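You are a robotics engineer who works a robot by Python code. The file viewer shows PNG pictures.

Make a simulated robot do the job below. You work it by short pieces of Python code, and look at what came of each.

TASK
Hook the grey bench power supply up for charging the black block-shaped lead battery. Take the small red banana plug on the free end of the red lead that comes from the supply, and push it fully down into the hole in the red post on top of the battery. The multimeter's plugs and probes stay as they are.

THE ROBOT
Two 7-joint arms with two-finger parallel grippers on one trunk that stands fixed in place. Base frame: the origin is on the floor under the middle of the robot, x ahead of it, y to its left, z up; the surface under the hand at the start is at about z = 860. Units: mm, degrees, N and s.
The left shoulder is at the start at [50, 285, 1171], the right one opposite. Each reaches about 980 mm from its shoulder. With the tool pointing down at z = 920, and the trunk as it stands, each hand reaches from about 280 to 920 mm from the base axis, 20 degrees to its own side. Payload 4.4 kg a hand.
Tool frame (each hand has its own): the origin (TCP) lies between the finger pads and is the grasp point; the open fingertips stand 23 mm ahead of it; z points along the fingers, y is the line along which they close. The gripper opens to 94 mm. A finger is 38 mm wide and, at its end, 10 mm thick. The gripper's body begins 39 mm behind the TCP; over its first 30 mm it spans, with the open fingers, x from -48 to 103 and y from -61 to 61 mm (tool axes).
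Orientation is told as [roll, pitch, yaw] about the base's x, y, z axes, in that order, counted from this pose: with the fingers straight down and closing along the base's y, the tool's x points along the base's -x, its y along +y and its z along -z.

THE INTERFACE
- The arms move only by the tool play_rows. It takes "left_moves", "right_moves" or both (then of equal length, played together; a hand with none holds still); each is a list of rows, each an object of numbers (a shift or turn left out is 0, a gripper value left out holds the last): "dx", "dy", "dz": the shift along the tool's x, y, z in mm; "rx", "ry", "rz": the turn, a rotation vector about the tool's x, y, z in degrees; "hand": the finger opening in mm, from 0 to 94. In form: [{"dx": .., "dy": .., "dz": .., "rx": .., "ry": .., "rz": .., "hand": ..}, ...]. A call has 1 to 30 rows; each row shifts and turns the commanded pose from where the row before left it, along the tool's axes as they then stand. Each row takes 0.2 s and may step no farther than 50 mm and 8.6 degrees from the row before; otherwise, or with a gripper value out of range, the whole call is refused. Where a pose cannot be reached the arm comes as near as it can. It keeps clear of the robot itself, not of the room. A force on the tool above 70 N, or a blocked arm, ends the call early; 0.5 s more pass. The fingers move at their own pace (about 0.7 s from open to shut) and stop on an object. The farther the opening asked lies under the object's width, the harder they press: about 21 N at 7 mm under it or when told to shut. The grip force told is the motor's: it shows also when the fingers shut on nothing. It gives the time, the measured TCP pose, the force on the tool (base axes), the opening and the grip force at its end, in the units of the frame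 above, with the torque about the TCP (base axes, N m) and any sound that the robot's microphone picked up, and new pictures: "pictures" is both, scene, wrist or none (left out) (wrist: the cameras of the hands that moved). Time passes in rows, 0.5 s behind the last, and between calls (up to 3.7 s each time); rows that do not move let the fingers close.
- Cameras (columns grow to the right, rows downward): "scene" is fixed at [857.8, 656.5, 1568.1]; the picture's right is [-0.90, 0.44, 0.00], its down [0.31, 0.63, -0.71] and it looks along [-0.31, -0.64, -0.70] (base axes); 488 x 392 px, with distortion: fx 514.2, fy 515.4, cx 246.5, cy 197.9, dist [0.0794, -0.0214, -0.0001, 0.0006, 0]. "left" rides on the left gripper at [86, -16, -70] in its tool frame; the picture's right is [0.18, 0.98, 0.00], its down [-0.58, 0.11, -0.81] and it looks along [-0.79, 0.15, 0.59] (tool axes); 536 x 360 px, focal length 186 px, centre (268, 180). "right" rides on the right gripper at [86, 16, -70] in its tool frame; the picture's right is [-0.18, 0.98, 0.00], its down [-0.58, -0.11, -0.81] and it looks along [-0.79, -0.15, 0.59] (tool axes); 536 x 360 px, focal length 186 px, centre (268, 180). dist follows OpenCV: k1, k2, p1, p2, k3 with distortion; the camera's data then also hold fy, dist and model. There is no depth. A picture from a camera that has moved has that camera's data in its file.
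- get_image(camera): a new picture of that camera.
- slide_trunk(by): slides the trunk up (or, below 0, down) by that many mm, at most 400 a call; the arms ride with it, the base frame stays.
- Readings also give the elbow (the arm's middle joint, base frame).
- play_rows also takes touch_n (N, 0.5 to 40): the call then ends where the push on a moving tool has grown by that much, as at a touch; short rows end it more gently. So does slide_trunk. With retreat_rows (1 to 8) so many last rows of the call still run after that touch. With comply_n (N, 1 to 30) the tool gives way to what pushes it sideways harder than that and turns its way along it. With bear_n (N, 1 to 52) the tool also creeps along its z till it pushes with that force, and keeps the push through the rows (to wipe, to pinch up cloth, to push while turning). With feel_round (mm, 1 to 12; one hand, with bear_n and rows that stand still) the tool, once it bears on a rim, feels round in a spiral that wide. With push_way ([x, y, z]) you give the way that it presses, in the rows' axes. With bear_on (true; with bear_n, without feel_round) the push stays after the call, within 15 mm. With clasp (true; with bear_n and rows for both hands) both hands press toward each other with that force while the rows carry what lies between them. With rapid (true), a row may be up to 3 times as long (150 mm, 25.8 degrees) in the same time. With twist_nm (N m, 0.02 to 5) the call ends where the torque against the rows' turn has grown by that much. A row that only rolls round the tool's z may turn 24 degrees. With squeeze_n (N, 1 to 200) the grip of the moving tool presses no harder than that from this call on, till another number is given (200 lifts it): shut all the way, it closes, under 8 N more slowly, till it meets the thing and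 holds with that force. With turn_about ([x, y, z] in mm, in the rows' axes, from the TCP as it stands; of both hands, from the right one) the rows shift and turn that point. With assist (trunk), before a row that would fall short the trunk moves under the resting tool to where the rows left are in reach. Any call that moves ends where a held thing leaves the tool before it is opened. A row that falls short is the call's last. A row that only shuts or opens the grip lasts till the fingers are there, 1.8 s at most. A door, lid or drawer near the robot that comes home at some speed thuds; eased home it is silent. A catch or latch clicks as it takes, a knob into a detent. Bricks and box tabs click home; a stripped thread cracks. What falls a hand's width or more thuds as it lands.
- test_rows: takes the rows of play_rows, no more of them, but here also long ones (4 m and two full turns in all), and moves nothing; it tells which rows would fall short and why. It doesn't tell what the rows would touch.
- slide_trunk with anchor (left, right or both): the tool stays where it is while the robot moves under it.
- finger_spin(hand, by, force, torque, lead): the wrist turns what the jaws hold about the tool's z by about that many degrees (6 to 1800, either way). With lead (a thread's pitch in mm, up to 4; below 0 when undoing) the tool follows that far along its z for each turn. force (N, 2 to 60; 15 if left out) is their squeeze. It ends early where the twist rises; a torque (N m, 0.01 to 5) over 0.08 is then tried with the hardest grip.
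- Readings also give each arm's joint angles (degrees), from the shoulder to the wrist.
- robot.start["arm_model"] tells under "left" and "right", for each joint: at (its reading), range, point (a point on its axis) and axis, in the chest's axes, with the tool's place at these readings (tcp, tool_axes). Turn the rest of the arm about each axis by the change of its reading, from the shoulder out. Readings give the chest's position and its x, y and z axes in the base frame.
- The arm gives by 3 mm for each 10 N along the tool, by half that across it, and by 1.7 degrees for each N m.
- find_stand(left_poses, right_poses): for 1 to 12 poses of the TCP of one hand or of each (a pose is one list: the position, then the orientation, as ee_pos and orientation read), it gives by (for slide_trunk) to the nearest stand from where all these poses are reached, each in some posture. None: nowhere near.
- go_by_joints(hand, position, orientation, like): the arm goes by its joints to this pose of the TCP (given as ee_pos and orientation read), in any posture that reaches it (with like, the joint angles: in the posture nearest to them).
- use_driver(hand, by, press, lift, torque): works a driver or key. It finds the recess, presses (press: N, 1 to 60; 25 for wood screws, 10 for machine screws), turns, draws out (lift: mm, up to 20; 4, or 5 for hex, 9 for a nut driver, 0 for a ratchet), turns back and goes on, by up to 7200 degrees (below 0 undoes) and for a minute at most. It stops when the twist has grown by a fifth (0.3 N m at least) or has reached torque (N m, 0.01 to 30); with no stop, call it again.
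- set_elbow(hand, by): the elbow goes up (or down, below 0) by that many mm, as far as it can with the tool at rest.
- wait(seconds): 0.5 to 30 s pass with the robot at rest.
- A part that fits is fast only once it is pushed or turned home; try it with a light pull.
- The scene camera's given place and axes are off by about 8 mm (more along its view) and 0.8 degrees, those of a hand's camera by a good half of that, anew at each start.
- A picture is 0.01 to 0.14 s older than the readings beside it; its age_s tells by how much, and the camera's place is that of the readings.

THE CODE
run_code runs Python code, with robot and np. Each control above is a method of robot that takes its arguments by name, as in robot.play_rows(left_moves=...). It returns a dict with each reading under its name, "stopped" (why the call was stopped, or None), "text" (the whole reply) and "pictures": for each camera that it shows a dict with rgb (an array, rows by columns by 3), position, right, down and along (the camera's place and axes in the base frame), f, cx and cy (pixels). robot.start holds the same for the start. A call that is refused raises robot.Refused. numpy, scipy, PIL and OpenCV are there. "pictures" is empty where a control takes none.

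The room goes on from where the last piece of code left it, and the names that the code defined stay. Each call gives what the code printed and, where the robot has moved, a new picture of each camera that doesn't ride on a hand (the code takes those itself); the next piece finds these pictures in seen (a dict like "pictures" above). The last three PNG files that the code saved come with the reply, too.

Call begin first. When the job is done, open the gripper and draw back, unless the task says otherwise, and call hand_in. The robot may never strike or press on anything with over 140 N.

Request:
begin()

```text
The code runs in /workdir/runs/start0.
clock: 0.0
left_ee_pos: [497.8, 363.2, 1242.8]
left_orientation: [-0.1, 0.0, 0.1]
left_contact_force: [0.4, -0.2, -0.2]
left_moment: [-0.02, 0.0, 0.04]
left_grip_width: 94.0
left_gripper_force: 0.0
left_joint angles: [-24.2, 129.2, 39.5, 108.6, 126.1, -86.7, 39.0]
left_elbow: [177.6, 601.9, 1414.6]
right_ee_pos: [590.4, -74.1, 1222.1]
right_orientation: [0.0, 0.0, 0.0]
right_contact_force: [0.2, 0.3, -0.1]
right_moment: [-0.01, 0.03, 0.04]
right_grip_width: 94.0
right_gripper_force: 0.1
right_joint angles: [95.7, 19.7, -67.7, 87.8, -85.1, 114.3, -109.8]
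right_elbow: [449.1, -407.0, 1218.5]
trunk travel left (down, up): [-250.0, 313.0]
chest position: [0.0, -0.4, 1170.9]
chest axes: [[1.0, 0.0, 0.0], [0.0, 1.0, 0.0], [0.0, 0.0, 1.0]]
at 0 s; pictures: scene
```

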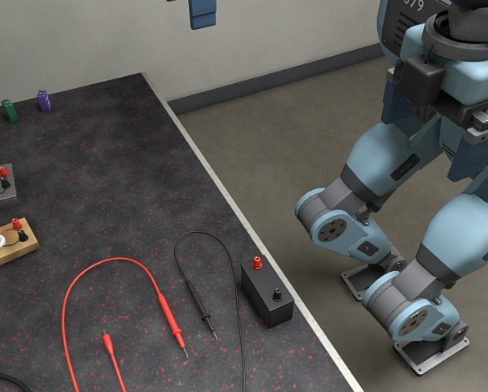

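```python
from PIL import Image
import cv2, json
print(robot.start.keys())
def save(p,name,s=2):
    im=Image.fromarray(np.asarray(p['rgb']).astype(np.uint8))
    im=im.resize((im.width*s,im.height*s),Image.LANCZOS); im.save(name)
pics={}
for c in ['scene','left','right']:
    r=robot.get_image(camera=c)
    print(r.keys())
    p=r['pictures'][c]; pics[c]=p
    print({k:v for k,v in p.items() if k!='rgb'})
    save(p,c+'.png')
print(robot.start['arm_model'])
```

```text
dict_keys(['stopped', 'text', 'clock', 'left_ee_pos', 'left_orientation', 'left_contact_force', 'left_moment', 'left_grip_width', 'left_gripper_force', 'left_joint angles', 'left_elbow', 'right_ee_pos', 'right_orientation', 'right_contact_force', 'right_moment', 'right_grip_width', 'right_gripper_force', 'right_joint angles', 'right_elbow', 'trunk travel left (down, up)', 'chest position', 'chest axes', 'pictures', 'arm_model'])
dict_keys(['stopped', 'text', 'taken', 'pictures'])
{'position': array([ 857.8,  656.5, 1568.1]), 'right': array([-0.8986,  0.4387,  0.    ]), 'down': array([ 0.3086,  0.6321, -0.7108]), 'along': array([-0.3118, -0.6387, -0.7034]), 'f': 514.2, 'cx': 246.5, 'cy': 197.9, 'fy': 515.4, 'dist': array([ 0.0794, -0.0214, -0.0001,  0.0006,  0.    ]), 'model': 'radial', 'age_s': 0.053}
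dict_keys(['stopped', 'text', 'taken', 'pictures'])
{'position': array([ 412.7,  347.5, 1312.5]), 'right': array([-1.852e-01,  9.827e-01,  8.000e-04]), 'down': array([0.5811, 0.1089, 0.8064]), 'along': array([ 0.7925,  0.1498, -0.5913]), 'f': 185.8, 'cx': 268.0, 'cy': 180.0, 'age_s': 0.028}
dict_keys(['stopped', 'text', 'taken', 'pictures'])
{'position': array([ 504.5,  -59. , 1292. ]), 'right': array([ 0.1829,  0.9831, -0.0013]), 'down': array([ 0.5815, -0.107 ,  0.8065]), 'along': array([ 0.7927, -0.1483, -0.5912]), 'f': 185.8, 'cx': 268.0, 'cy': 180.0, 'age_s': 0.045}
{'left': {'at': [-24.19, 129.17, 39.5, 108.57, 126.11, -86.73, 39.02], 'range': [[-66.0, 170.0], [-23.0, 147.0], [-147.0, 147.0], [2.0, 144.0], [-164.0, 164.0], [-115.0, 115.0], [-172.0, 172.0]], 'point': [[50.0, 209.4, 0.0], [50.0, 285.0, 0.0], [82.6, 382.7, 72.6], [176.8, 602.6, 244.7], [286.9, 534.4, 249.2], [498.0, 363.7, 233.7], [498.1, 363.7, 178.7]], 'axis': [[0.0, -1.0, 0.0], [0.9122, 0.0, -0.4097], [-0.2588, -0.7753, -0.5762], [0.3351, 0.4874, -0.8063], [-0.7764, 0.6277, 0.0567], [-0.6287, -0.7776, -0.0005], [-0.0005, -0.0002, 1.0]], 'slides': [False, False, False, False, False, False, False], 'tcp': [498.1, 363.7, 71.7], 'tool_axes': [[-1.0, -0.0012, -0.0005], [-0.0012, 1.0, 0.0002], [0.0005, 0.0002, -1.0]]}, 'right': {'at': [95.69, 19.73, -67.69, 87.79, -85.12, 114.33, -109.81], 'range': [[-66.0, 170.0], [-23.0, 147.0], [-147.0, 147.0], [2.0, 144.0], [-164.0, 164.0], [-115.0, 115.0], [-172.0, 172.0]], 'point': [[50.0, -209.4, 0.0], [50.0, -285.0, 0.0], [168.0, -327.5, 11.8], [448.9, -409.3, 47.4], [506.9, -307.0, 101.6], [591.0, -73.9, 213.7], [591.0, -73.9, 158.7]], 'axis': [[0.0, -1.0, 0.0], [0.0991, 0.0, -0.9951], [0.9367, -0.3375, 0.0933], [-0.2192, -0.3573, 0.9079], [0.3089, 0.8572, 0.4119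], [-0.9408, 0.339, 0.0], [0.0, 0.0, -1.0]], 'slides': [False, False, False, False, False, False, False], 'tcp': [591.0, -73.9, 51.7], 'tool_axes': [[-1.0, 0.0001, 0.0], [0.0001, 1.0, 0.0], [0.0, 0.0, -1.0]]}}
at 0 s; pictures: scene.png, left.png, right.png
```

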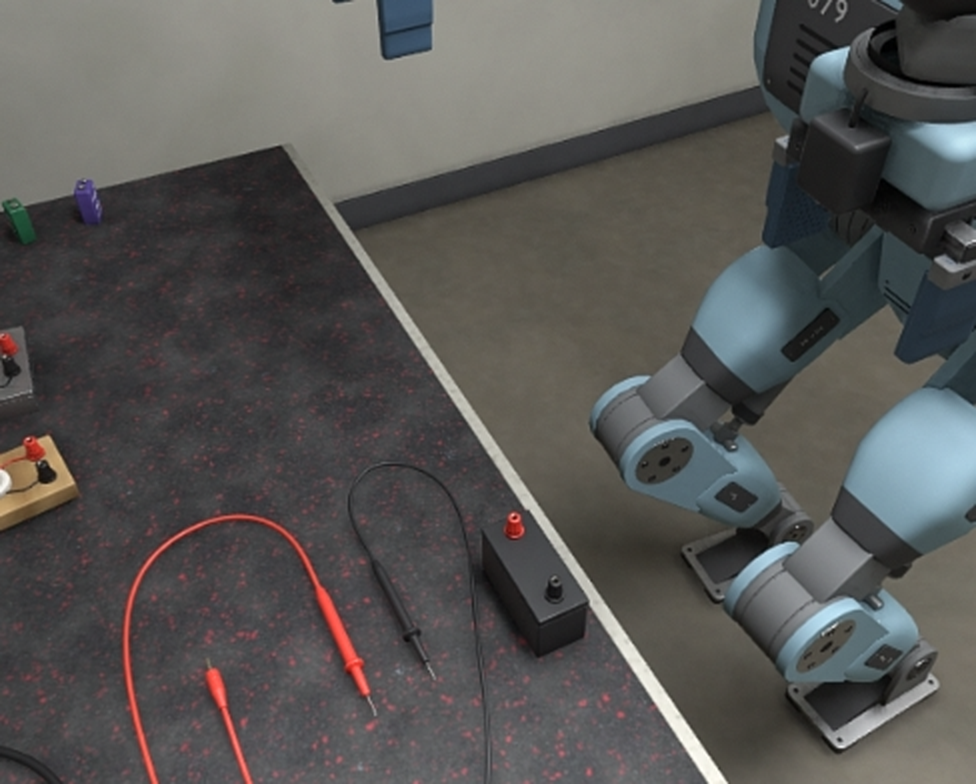

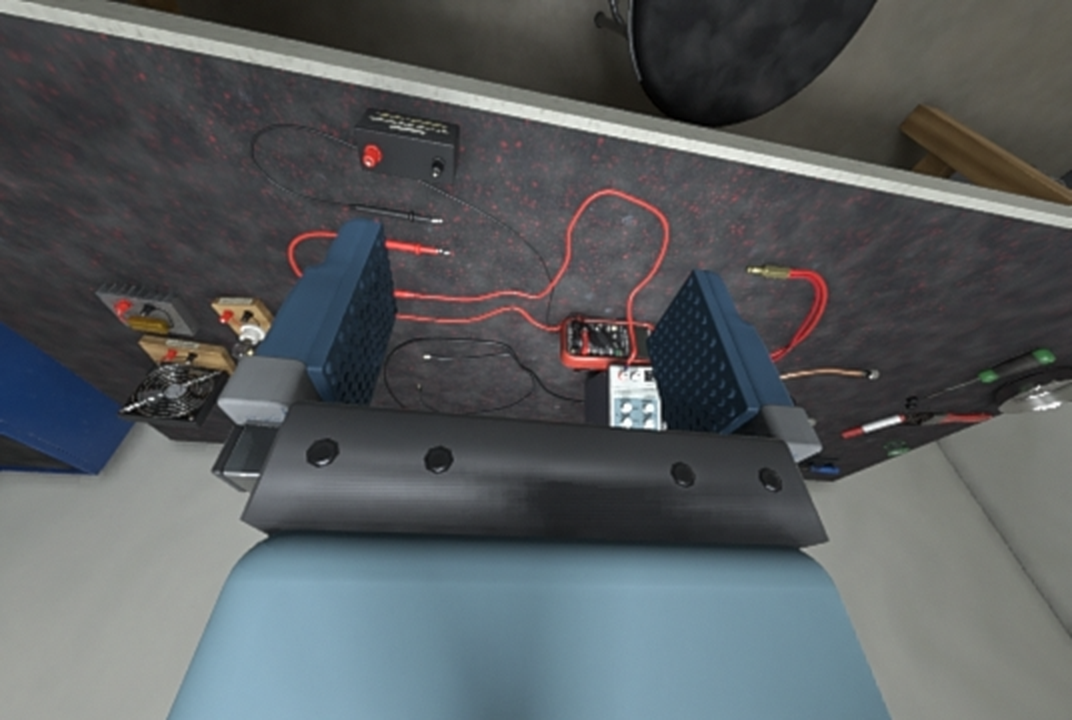

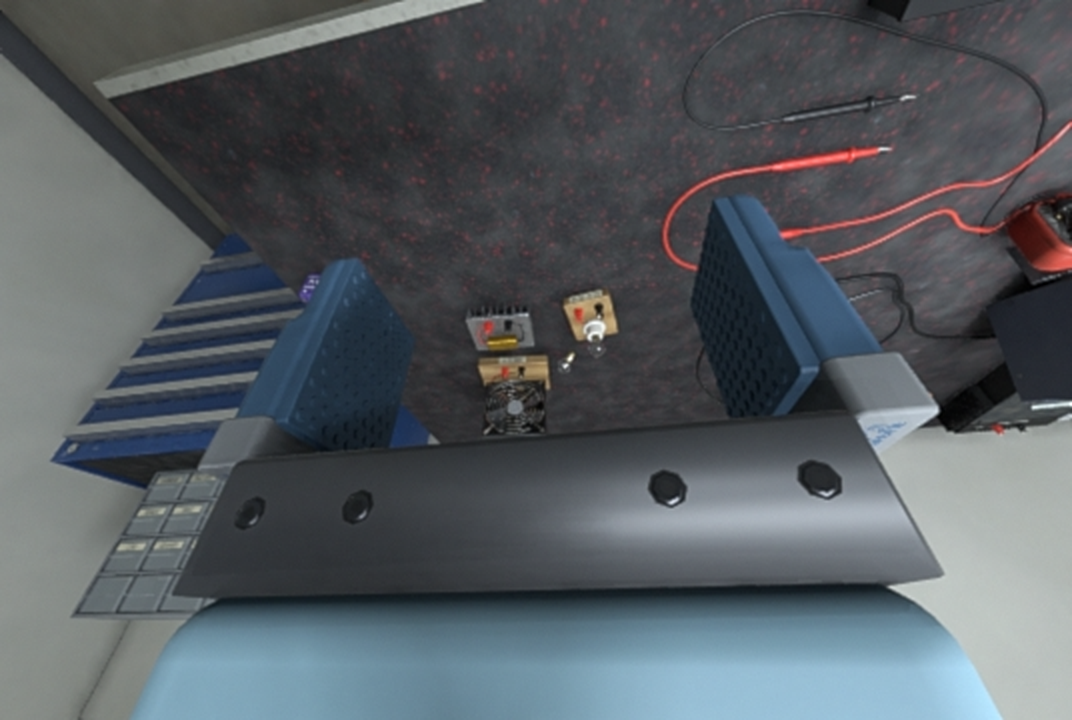

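```python
from scipy.spatial.transform import Rotation as Rot
def ray(p,u,v):
    if 'dist' in p:
        K=np.array([[p['f'],0,p['cx']],[0,p['fy'],p['cy']],[0,0,1]])
        x,y=cv2.undistortPoints(np.array([[[u,v]]],float),K,np.array(p['dist']))[0,0]
    else:
        x=(u-p['cx'])/p['f']; y=(v-p['cy'])/p['f']
    d=x*np.array(p['right'])+y*np.array(p['down'])+np.array(p['along'])
    return np.array(p['position'],float),d/np.linalg.norm(d)
def onz(p,u,v,z):
    o,d=ray(p,u,v); return o+d*(z-o[2])/d[2]
def tri(rays):
    A=np.zeros((3,3));b=np.zeros(3)
    for o,d in rays:
        M=np.eye(3)-np.outer(d,d);A+=M;b+=M@o
    X=np.linalg.solve(A,b)
    return X,[round(float(np.linalg.norm(np.cross(X-o,d))),1) for o,d in rays]
def proj(p,X):
    d=np.array(X)-p['position']
    x=d@p['right']/(d@p['along']);y=d@p['down']/(d@p['along'])
    if 'dist' in p:
        r2=x*x+y*y;k=p['dist'];s=1+k[0]*r2+k[1]*r2*r2
        return np.array([p['f']*x*s+p['cx'],p['fy']*y*s+p['cy']])
    return np.array([p['f']*x+p['cx'],p['f']*y+p['cy']])
np.set_printoptions(precision=1,suppress=True)
S,L,R=pics['scene'],pics['left'],pics['right']
print('red post',tri([ray(S,257,258.5),ray(L,185.5,78.5)]))
print('black post',tri([ray(S,277.5,290),ray(L,218.5,86)]))
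print('red probe tip',tri([ray(S,187.5,357.5),ray(L,225,126.5),ray(R,445.5,75)]))
print('plug tip',onz(S,104,329,865),'plug back',onz(S,111.5,354,865))
print('lead', [onz(L,u/2,v/2,862) for u,v in [(400,294),(480,297),(545,292),(570,230),(610,190),(665,225),(630,305),(630,370)]])
print('other', [onz(L,u/2,v/2,862) for u,v in [(400,317),(480,318),(520,310),(560,328)]])
def crop(p,name,box,s=6):
    im=Image.fromarray(np.asarray(p['rgb']).astype(np.uint8)).crop(box)
    im=im.resize((im.width*s,im.height*s),Image.BICUBIC); im.save(name)
crop(S,'a.png',(60,230,320,392),4)
crop(L,'b.png',(160,40,380,230),5)
```

```text
red post (array([620.2, 215.3, 934.2]), [5.5, 5.5])
black post (array([620.6, 281.2, 937.5]), [4.0, 4.0])
red probe tip (array([768.4, 286. , 869.8]), [4.5, 4.1, 5.7])
plug tip [867.8 178.5 865. ] plug back [868.5 224.2 865. ]
lead [array([876.8, 207. , 862. ]), array([859.3, 337.1, 862. ]), array([828.3, 441.2, 862. ]), array([707.9, 451.5, 862. ]), array([642.5, 486.2, 862. ]), array([676.2, 577.5, 862. ]), array([831. , 589.9, 862. ]), array([1015.,  665.,  862.])]
other [array([934.3, 201.2, 862. ]), array([910.8, 340.5, 862. ]), array([877.6, 407.3, 862. ]), array([910.8, 486.5, 862. ])]
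at 0 s; pictures: a.png, b.png
```

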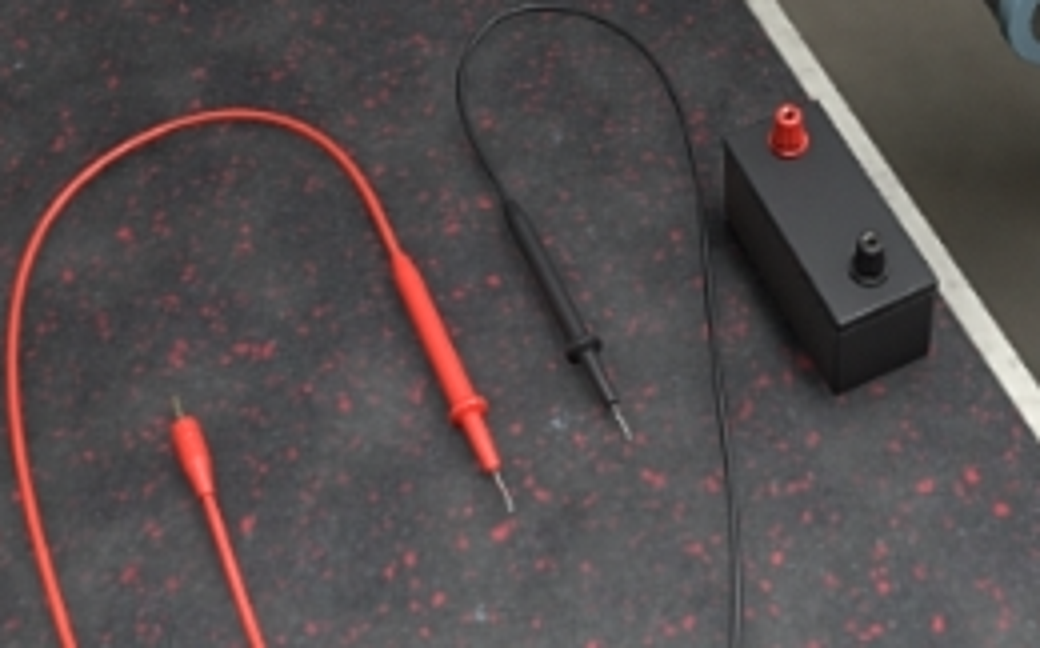

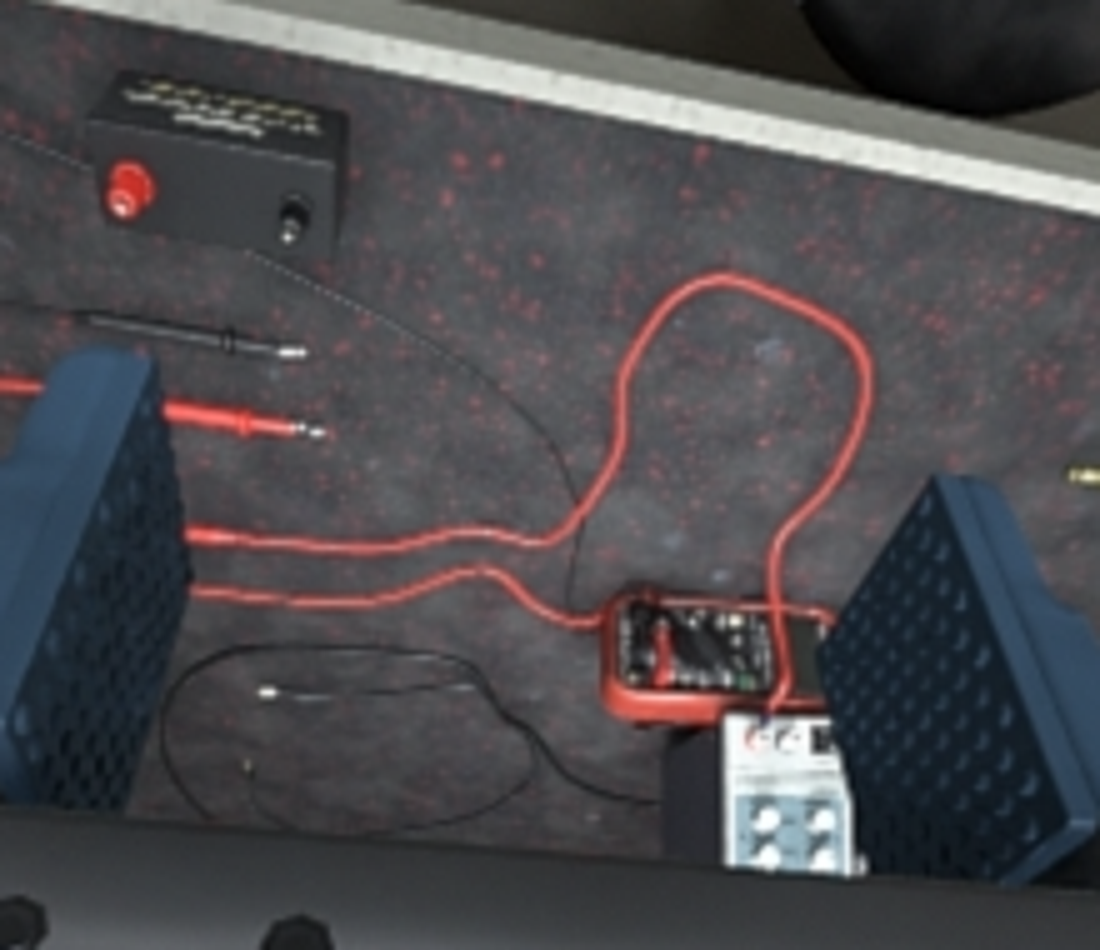

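```python
R0=np.diag([-1.,1,-1])
def o2R(o): return Rot.from_euler('xyz',o,degrees=True).as_matrix()@R0
def R2o(R): return Rot.from_matrix(R@R0).as_euler('xyz',degrees=True)
state=dict(robot.start)
def upd(r):
    for k,v in r.items():
        if k not in('pictures',): state[k]=v
    return r
def pose(h): return np.array(state[h+'_ee_pos'],float),o2R(state[h+'_orientation'])
def rows_between(p0,Ra,p1,Rb,step=40,ang=7,hand=None,nmin=1):
    rv=Rot.from_matrix(Ra.T@Rb).as_rotvec(degrees=True)
    n=int(max(nmin,np.ceil(np.linalg.norm(p1-p0)/step),np.ceil(np.linalg.norm(rv)/ang)))
    rows=[];Rc=Ra.copy();dR=Rot.from_rotvec(rv/n,degrees=True).as_matrix()
    for i in range(n):
        d=Rc.T@((p1-p0)/n)
        row=dict(dx=float(d[0]),dy=float(d[1]),dz=float(d[2]),rx=float(rv[0]/n),ry=float(rv[1]/n),rz=float(rv[2]/n))
        if hand is not None: row['hand']=hand
        rows.append(row);Rc=Rc@dR
    return rows
def show(h):
    print(h,'pos',state[h+'_ee_pos'],'ori',state[h+'_orientation'],'F',state[h+'_contact_force'],'M',state[h+'_moment'],'w',state[h+'_grip_width'],'gf',state[h+'_gripper_force'],'q',state[h+'_joint angles'],'elbow',state[h+'_elbow'],'stopped',state['stopped'],'t',state['clock'])
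def move(h,p1,Rb=None,step=40,ang=7,hand=None,nmin=1,quiet=False,**kw):
    p0,Ra=pose(h)
    if Rb is None: Rb=Ra
    rows=rows_between(p0,Ra,np.array(p1,float),Rb,step,ang,hand,nmin)
    for i in range(0,len(rows),30):
        r=upd(robot.play_rows(**{h+'_moves':rows[i:i+30]},**kw))
        if r['stopped']: break
    if not quiet: show(h)
    return r
def test(h,p1,Rb,p0=None,Ra=None):
    if p0 is None: p0,Ra=pose(h)
    rows=rows_between(p0,Ra,np.array(p1,float),Rb,50,8.5)
    r=robot.test_rows(**{h+'_moves':rows}); print(r['text']); return r
def grab(c):
    return robot.get_image(camera=c)['pictures'][c]
def Rxz(x,z):
    z=np.array(z,float);z/=np.linalg.norm(z);x=np.array(x,float);x-=z*(x@z);x/=np.linalg.norm(x)
    return np.column_stack([x,np.cross(z,x),z])
Rg=o2R([0,0,-90]);print(Rg)
test('left',[868,205,1000],Rg)
test('left',[868,205,884],Rg)
for yaw in [0,-30,-60,-90]:
    z=[np.cos(np.radians(yaw)),np.sin(np.radians(yaw)),0]
    Ri=Rxz([0,0,1],z)
    pi=np.array([620,215,960])-19*np.array(z)
    print(yaw,R2o(Ri))
    print(robot.find_stand(left_poses=[[868,205,884,0,0,-90],list(pi)+list(R2o(Ri))])['text'])
```

```text
[[-0.  1.  0.]
 [ 1.  0.  0.]
 [ 0.  0. -1.]]
left hand would fall short: row 7, 8, 9, 10, 11 (row 7: joint 1, 2 at its end (1 is at the shoulder); short by 28.0 mm and 5.0 degrees; another posture of the arm reaches the last pose; with assist the robot looks for a place from which the rows are in reach)
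left hand would fall short: row 7, 8, 9, 10, 11 (row 7: joint 1, 2 at its end (1 is at the shoulder); short by 46.0 mm and 7.0 degrees; the last pose is in reach with the trunk moved by -100.0 mm; with assist the robot looks for a place from which the rows are in reach)
solution.py:74: UserWarning: Gimbal lock detected. Setting third angle to zero since it is not possible to uniquely determine all angles.
0 [180.  90.   0.]
by: None
-30 [-150.   90.    0.]
by: None
-60 [-120.   90.    0.]
by: None
-90 [-90.  90.   0.]
by: None
at 0 s; pictures: scene
```

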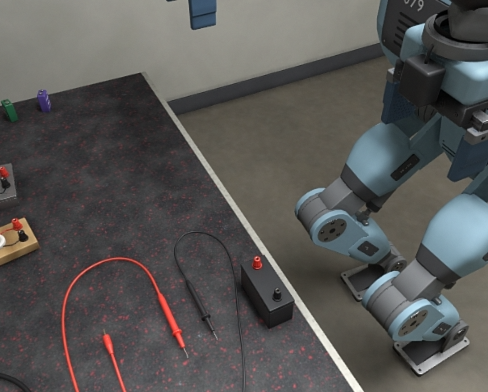

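```python
import warnings; warnings.filterwarnings('ignore')
from scipy.optimize import least_squares
AM=robot.start['arm_model']
def fk(h,q,cz=1170.9,pts=False):
    m=AM[h];Rr=np.eye(3);t=np.zeros(3);P=[]
    for i in range(7):
        a=np.array(m['axis'][i]);p=np.array(m['point'][i])
        P.append(Rr@p+t+[0,0,cz])
        Ri=Rot.from_rotvec(a/np.linalg.norm(a)*np.radians(q[i]-m['at'][i])).as_matrix()
        t=t+Rr@(p-Ri@p);Rr=Rr@Ri
    X=Rr@np.array(m['tcp'])+t+[0,0,cz];RR=Rr@np.array(m['tool_axes']).T
    return (X,RR,P) if pts else (X,RR)
def ik(h,p,Rt,q0,cz=1170.9,w=0.02):
    rg=np.array(AM[h]['range'])
    q0=np.clip(q0,rg[:,0]+1.01,rg[:,1]-1.01)
    def f(q):
        X,RR=fk(h,q,cz)
        return np.r_[X-p,Rot.from_matrix(Rt.T@RR).as_rotvec(degrees=True)*3,w*(q-q0)]
    s=least_squares(f,q0,bounds=(rg[:,0]+1,rg[:,1]-1),max_nfev=60)
    return s.x,np.linalg.norm(s.fun[:6])
def margin(h,q):
    rg=np.array(AM[h]['range']);return np.min(np.minimum(q-rg[:,0],rg[:,1]-q))
for P in [[868,205,884,0,0,-90],[868,205,884,0,0,90],[868,205,884,0,0,0]]:
    print(P,robot.find_stand(left_poses=[P])['text'],'| right',robot.find_stand(right_poses=[P])['text'])
for sgn in [1,-1]:
  for yaw in [30,0,-30,-60,-90]:
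    z=[np.cos(np.radians(yaw)),np.sin(np.radians(yaw)),0]
    Ri=Rxz([0,0,sgn],z)
    pi=np.array([620,215,960])-19*np.array(z)
    print(sgn,yaw,robot.find_stand(left_poses=[list(pi)+list(R2o(Ri))])['text'])
print(fk('left',[0,0,0,0,0,0,0],pts=True))
```

```text
[868, 205, 884, 0, 0, -90] by: None | right by: None
[868, 205, 884, 0, 0, 90] by: None | right by: None
[868, 205, 884, 0, 0, 0] by: None | right by: None
1 30 by: 0.0
1 0 by: 0.0
1 -30 by: 0.0
1 -60 by: 0.0
1 -90 by: 0.0
-1 30 by: 0.0
-1 0 by: 0.0
-1 -30 by: 0.0
-1 -60 by: 0.0
-1 -90 by: 0.0
(array([ 49.9, 285. , 188.9]), array([[-1.,  0., -0.],
       [ 0.,  1.,  0.],
       [ 0.,  0., -1.]]), [array([  50. ,  209.4, 1170.9]), array([  50. ,  285. , 1170.9]), array([  50. ,  285. , 1044.9]), array([ 70. , 285. , 750.9]), array([ 50. , 285. , 622.8]), array([ 49.9, 285. , 350.9]), array([ 50. , 285. , 295.9])])
at 0 s; pictures: scene
```

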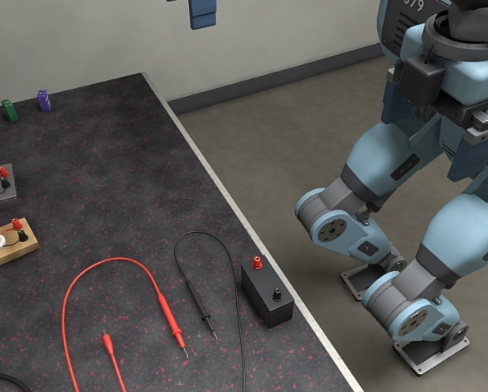

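```python
rng=np.random.default_rng(0)
def sols(h,p,Rt,cz,n=25):
    rg=np.array(AM[h]['range']);out=[]
    for i in range(n):
        q,e=ik(h,np.array(p,float),Rt,rng.uniform(rg[:,0],rg[:,1])*0.7+0.3*rg.mean(1),cz,w=0.005)
        if e<1.5: out.append((margin(h,q),q,fk(h,q,cz,True)[2][3]))
    out.sort(key=lambda a:-a[0]);return out
def Rgrasp(lean,tilt,sg=1):
    Rr=Rxz([0,sg,0],[0,0,-1])
    return Rot.from_euler('y',-lean,degrees=True).as_matrix()@Rot.from_euler('x',-tilt,degrees=True).as_matrix()@Rr
cz=1070
print('grasp',Rgrasp(8,0)[:,2])
for m,q,e in sols('left',[868,205,884],Rgrasp(8,0),cz)[:10]: print(round(m),q,e)
for yaw in [30,0,-30,-60]:
    z=np.array([np.cos(np.radians(yaw)),np.sin(np.radians(yaw)),0])
    print('ins',yaw)
    for m,q,e in sols('left',np.array([620,215,960])-19*z,Rxz([0,0,1],z),cz,15)[:6]: print(round(m),q,e)
```

```text
grasp [ 0.1  0.  -1. ]
27 [ 81.3   8.1 -63.4  31.7  61.1 -87.9 -69.8] [ 464.9  326.4 1015.5]
26 [ 80.    7.4 -58.   31.7  55.9 -89.2 -70.6] [ 464.2  322.1 1007.8]
25 [ 79.1   6.8 -54.1  31.7  52.1 -90.1 -71.3] [ 463.7  318.6 1002.6]
24 [  78.3    6.1  -50.3   31.6 -131.6   90.9  108. ] [463.2 314.5 997.8]
24 [ 78.    5.9 -48.6  31.7  46.7 -91.3 -72.3] [462.9 313.  995.5]
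24 [ 77.8   5.7 -47.7  31.7  45.9 -91.5 -72.4] [462.8 312.1 994.5]
23 [ 77.2   5.1 -44.6  31.7  42.8 -92.1 -73.1] [462.3 308.5 990.8]
22 [ 76.4   4.2 -40.1  31.7  38.4 -92.9 -74. ] [461.6 303.1 985.9]
21 [ 75.3   2.8 -33.6  31.7  31.9 -94.  -75.6] [460.5 294.5 979.4]
18 [ 72.7  -4.6  -5.1  31.7   2.7 -96.4 -83.4] [455.6 249.9 964.6]
ins 30
26 [ 30.1  15.2 -37.8 118.  131.3  86.3  51.6] [268.7 383.5 724.6]
26 [  26.9   11.   -33.6  118.   -51.4  -82.1 -131.9] [252.7 353.9 708.1]
26 [  29.4   14.4  -36.9  118.   -49.3  -85.4 -129.1] [265.3 377.5 720.8]
16 [ 43.8  27.6 -54.5 118.  142.2  99.1  65.1] [321.5 464.9 804. ]
13 [  16.9   -9.9  -18.2  118.   -60.5  -61.9 -146.1] [188.3 206.9 680.6]
8 [  59.1   34.2  -72.1  118.   -26.2 -107.2 -101.5] [360.4 505.5 891.4]
ins 0
18 [  41.1   42.4  -51.7  125.7  -20.1  -67.8 -111. ] [270.2 556.6 836.4]
18 [ 77.2  50.5 -93.4 125.7 -15.9 -76.3 -83.9] [ 325.5  596.3 1006.4]
18 [ 82.   50.1 -98.9 125.7 -15.1 -77.2 -80.7] [ 331.2  594.8 1027.5]
18 [  96.5   47.2 -115.5  125.7  -12.4  -79.6  -70.3] [ 347.8  580.8 1095.2]
4 [ 41.2  42.4 -51.9 125.7 160.   67.8  69.1] [270.6 556.8 837.1]
4 [ 43.2  43.5 -54.2 125.7 160.1  68.5  71. ] [274.7 562.5 847.8]
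ins -30
21 [  37.2   52.8  -44.3  122.8    4.   -28.1 -122.2] [221.6 611.2 867.6]
21 [ 79.6  61.7 -95.2 122.8 -26.5 -33.5 -72.9] [ 262.9  645.3 1029. ]
21 [  99.1   58.7 -118.3  122.8  -33.8  -38.8  -57.4] [ 281.6  634.9 1097.4]
19 [ 16.3  -3.6   5.4 122.8  40.5 -59.4 150.6] [187.2 260.8 673.2]
19 [  18.3   25.3  -12.8  122.8 -144.9   40.3    1.8] [188.1 460.2 713.6]
18 [  18.9   27.7  -14.6  122.8 -146.3   38.8    5.3] [189.7 476.  722.4]
ins -60
33 [ 23.4  28.4  -9.  110.7 -88.9  50.7 -40.6] [215.4 482.3 737.5]
33 [ 32.9  48.9 -31.4 110.7 -68.5  28.4 -47.5] [218.8 594.6 840.9]
33 [ 35.8  51.7 -36.1 110.7 -63.4  25.2 -50.7] [221.1 607.1 860.7]
33 [ 35.9  51.7 -36.2 110.7 -63.3  25.1 -50.8] [221.2 607.5 861.3]
33 [ 37.7  53.2 -39.  110.7 -60.1  23.5 -53. ] [222.6 613.6 872.4]
33 [ 43.1  56.5 -46.7 110.7 -50.2  19.6 -60.3] [226.7 627.1 901. ]
at 0 s; pictures: none, as the robot has not moved
```

```python
Rv=Rgrasp(15,0)
q,e=ik('left',np.array([740,300,1120.]),Rv,np.array([90,30,-90,70,75,-90,-60.]));print(q,e,R2o(Rv))
r=upd(robot.go_by_joints(hand='left',position=[740,300,1120],orientation=list(map(float,R2o(Rv))),like=list(map(float,q))))
show('left')
L1=grab('left');save(L1,'left.png')
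```

```text
[ 94.2  39.6 -81.9  79.4  81.7 -89.6 -50.8] 0.002517545531174355 [ 15.   0. -90.]
left pos [739.5, 299.6, 1120.2] ori [14.9, 0.1, -89.9] F [-1.3, -0.5, -0.2] M [0.01, 0.02, -0.01] w 94.0 gf 0.1 q [91.1, 39.2, -77.5, 79.4, 78.8, -91.7, -51.0] elbow [388.6, 533.8, 1186.9] stopped None t 5.5
at 6 s; pictures: scene, left.png
```

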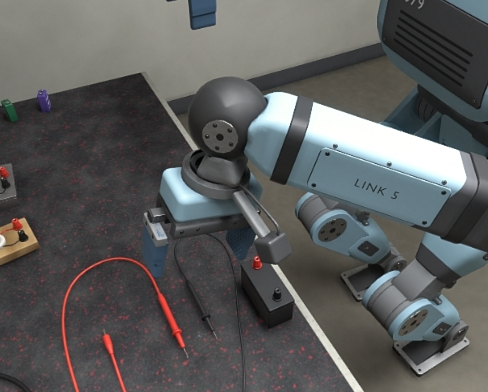

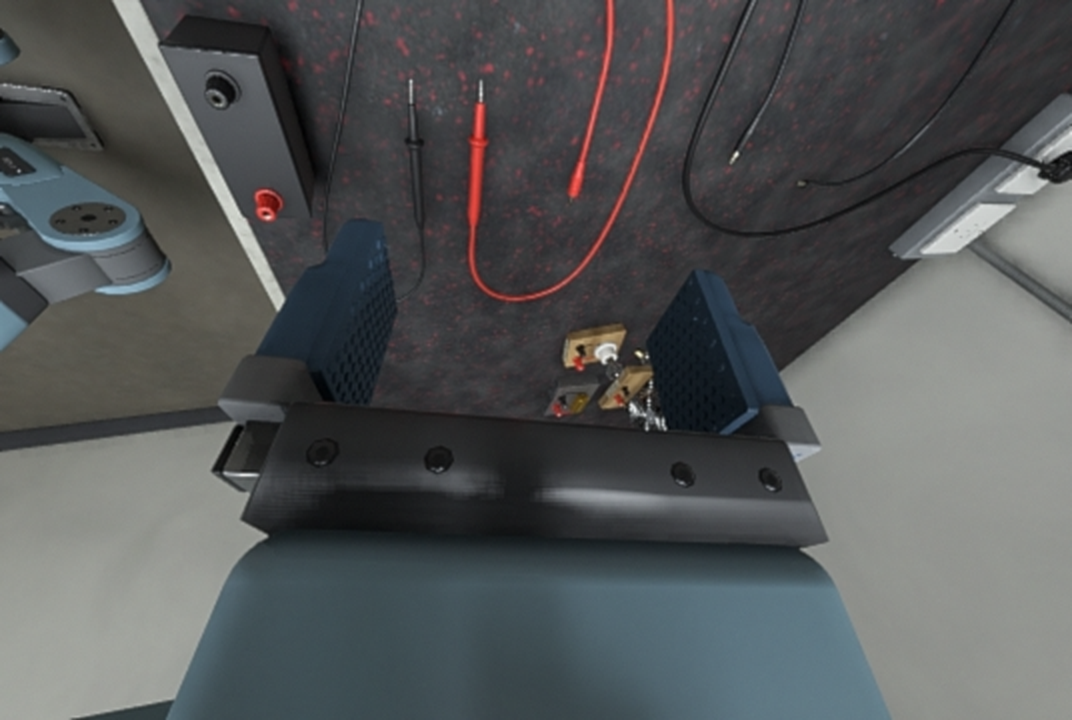

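```python
print('plug front',tri([ray(S,106,335.5),ray(L1,287,97.5)]))
print('red post',tri([ray(S,257,258.5),ray(L,185.5,78.5),ray(L1,133,106)]))
Rv2=Rot.from_euler('z',25,degrees=True).as_matrix()@Rot.from_euler('y',0,degrees=True).as_matrix()@R0
test('left',[760,440,1130],Rv2)
```

```text
plug front (array([867.6, 194.8, 867.2]), [2.2, 2.2])
red post (array([620.6, 215.5, 932.8]), [6.2, 4.8, 1.7])
every row is in reach
at 6 s; pictures: scene
```

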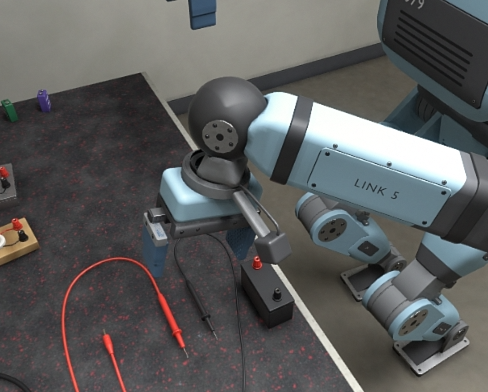

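```python
move('left',[760,440,1130],Rv2)
L2=grab('left');save(L2,'left.png')
crop(L2,'a.png',(170,40,390,220),5)
```

```text
left pos [762.2, 440.3, 1129.6] ori [-0.1, 0.0, 25.3] F [-0.1, 0.3, 1.7] M [-0.02, 0.03, 0.0] w 94.0 gf 0.0 q [91.6, 39.5, -73.6, 57.9, 81.6, -105.2, 42.6] elbow [388.9, 536.6, 1185.4] stopped None t 9.4
at 9 s; pictures: scene, left.png, a.png
```

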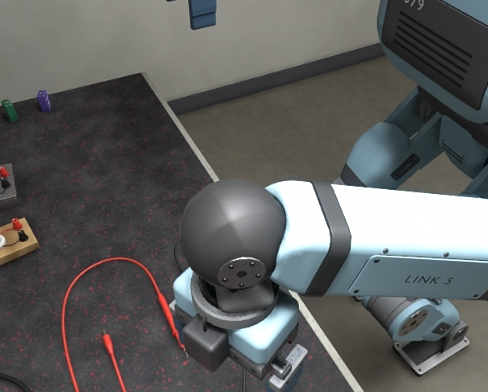

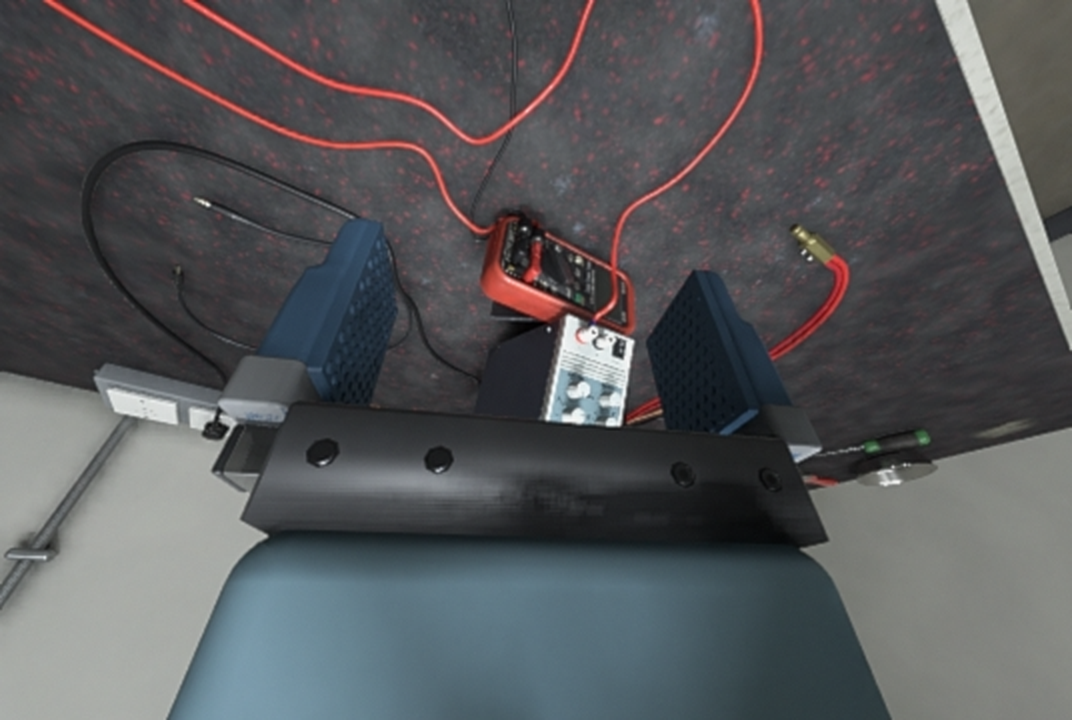

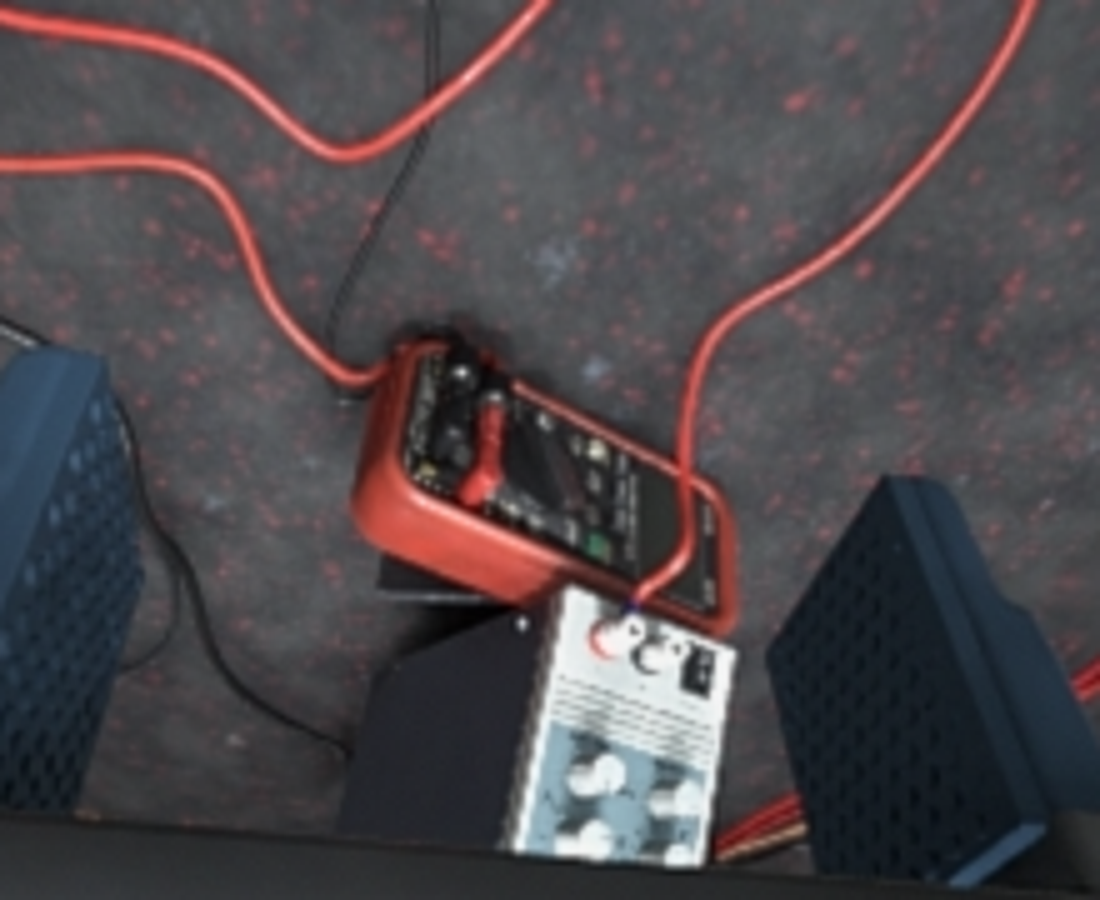

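```python
views=[]
def snap(h,name=None,s=2):
    p=grab(h);p['tcp']=pose(h);p['hand']=h;views.append(p)
    if name: save(p,name,s)
    return p
move('left',[760,260,1100],Rgrasp(15,0))
upd(robot.slide_trunk(by=-100));show('left');print(state['chest position'])
snap('left')
test('left',[850,205,950],Rgrasp(10,0))
```

```text
left pos [758.4, 260.3, 1099.8] ori [14.8, 0.0, -90.4] F [0.7, -0.7, -0.1] M [0.03, -0.01, -0.02] w 94.0 gf 0.1 q [88.8, 34.2, -77.4, 76.1, 76.4, -90.1, -50.0] elbow [409.5, 505.3, 1181.8] stopped None t 13.1
left pos [757.3, 259.9, 1000.4] ori [14.9, 0.1, -90.3] F [0.2, 0.4, -0.5] M [-0.01, -0.01, -0.02] w 94.0 gf 0.1 q [88.3, 34.2, -76.9, 76.2, 75.9, -90.2, -49.9] elbow [408.1, 505.7, 1080.3] stopped None t 14.7
[-0.4, -1.4, 1084.9]
every row is in reach
at 15 s; pictures: scene
```

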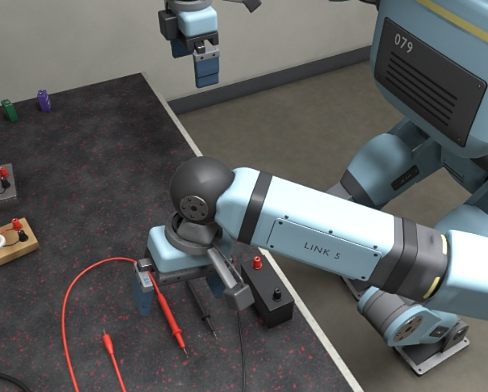

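```python
save(views[-1],'v0.png')
move('left',[850,205,950],Rgrasp(10,0));snap('left','v1.png')
move('left',[862,200,915],Rgrasp(8,0));snap('left','v2.png')
print(state['chest position'])
```

```text
left pos [850.7, 204.4, 950.5] ori [9.8, -0.2, -90.2] F [0.0, -0.3, -0.3] M [0.01, 0.0, -0.05] w 94.0 gf 0.1 q [87.3, 14.6, -77.5, 43.3, 75.2, -87.4, -62.5] elbow [462.3, 372.6, 1072.4] stopped None t 15.8
left pos [860.8, 201.1, 915.1] ori [8.3, 0.1, -89.6] F [-0.8, 0.3, 0.1] M [-0.02, 0.0, 0.0] w 94.0 gf 0.1 q [85.6, 10.9, -77.5, 35.8, 74.5, -85.7, -65.5] elbow [466.5, 342.3, 1057.7] stopped None t 16.4
[-0.3, -1.3, 1085.1]
at 16 s; pictures: scene, v0.png, v1.png, v2.png
```

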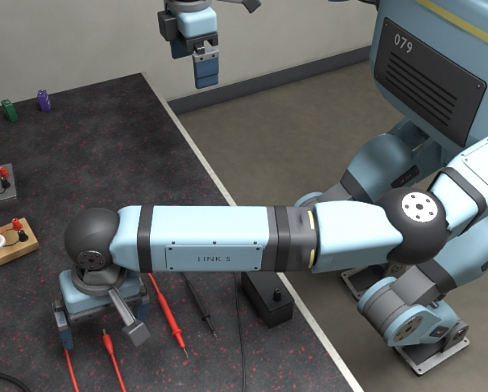

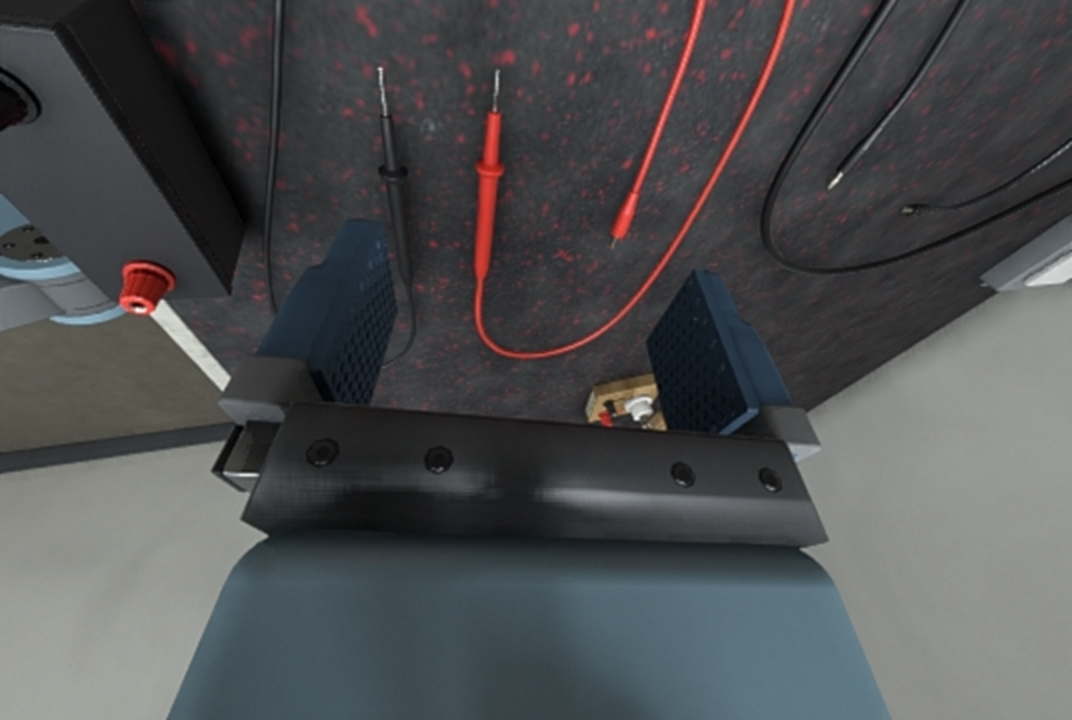

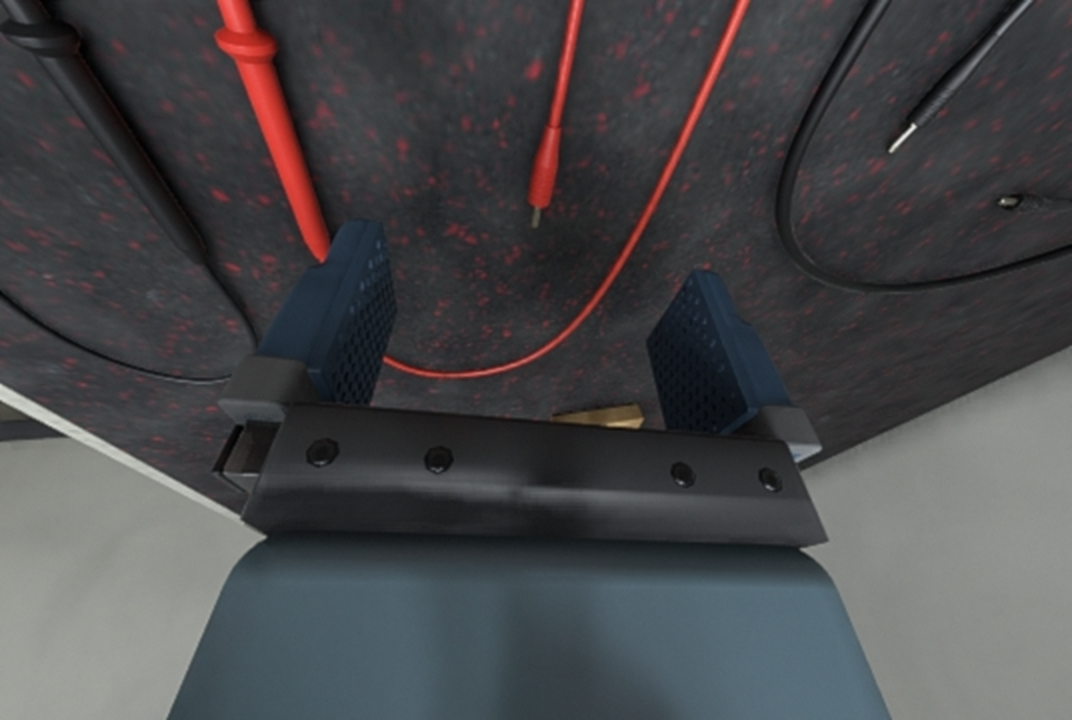

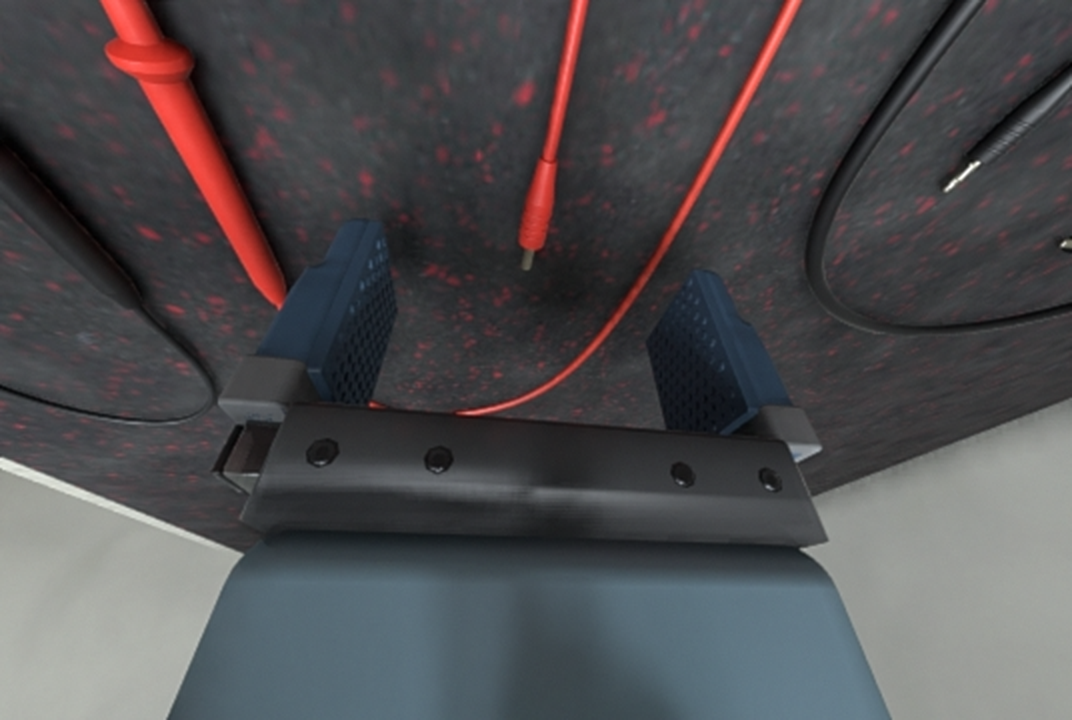

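```python
def Rz(a): return Rot.from_euler('z',a,degrees=True).as_matrix()
def Ry(a): return Rot.from_euler('y',a,degrees=True).as_matrix()
def Rx(a): return Rot.from_euler('x',a,degrees=True).as_matrix()
move('left',[820,190,960],Ry(-10)@Rz(-130)@R0);snap('left','v0.png')
move('left',[800,200,960],Ry(-5)@Rz(-45)@R0);snap('left')
move('left',[790,160,970],Ry(0)@Rz(0)@R0);snap('left','v1.png')
move('left',[790,130,990],Ry(0)@Rz(45)@R0);snap('left','v2.png')
```

```text
left pos [820.0, 189.5, 960.7] ori [8.1, 6.6, -129.9] F [-0.7, 0.5, -0.5] M [-0.01, 0.01, 0.0] w 94.0 gf 0.1 q [88.2, 18.7, -79.4, 54.1, 76.9, -88.4, -95.8] elbow [451.7, 403.8, 1074.2] stopped None t 18.0
left pos [800.5, 200.5, 959.1] ori [3.5, -3.4, -44.8] F [0.0, -0.2, -0.5] M [-0.07, 0.03, 0.0] w 94.0 gf 0.0 q [86.4, 19.9, -75.4, 55.9, 76.7, -95.1, -10.4] elbow [450.6, 408.5, 1061.8] stopped None t 21.1
left pos [790.4, 160.2, 970.1] ori [0.0, 0.5, -0.2] F [0.2, -1.0, 0.3] M [-0.01, 0.05, -0.02] w 94.0 gf 0.1 q [86.4, 15.0, -73.5, 52.4, 77.9, -100.5, 35.7] elbow [459.6, 377.2, 1068.2] stopped None t 23.1
left pos [790.4, 130.0, 988.1] ori [0.1, -0.1, 45.2] F [0.2, 0.2, -0.6] M [0.02, 0.0, 0.0] w 94.0 gf 0.0 q [88.5, 11.6, -72.6, 50.4, 77.6, -102.1, 82.4] elbow [465.9, 350.8, 1073.7] stopped None t 25.0
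at 25 s; pictures: scene, v0.png, v1.png, v2.png
```

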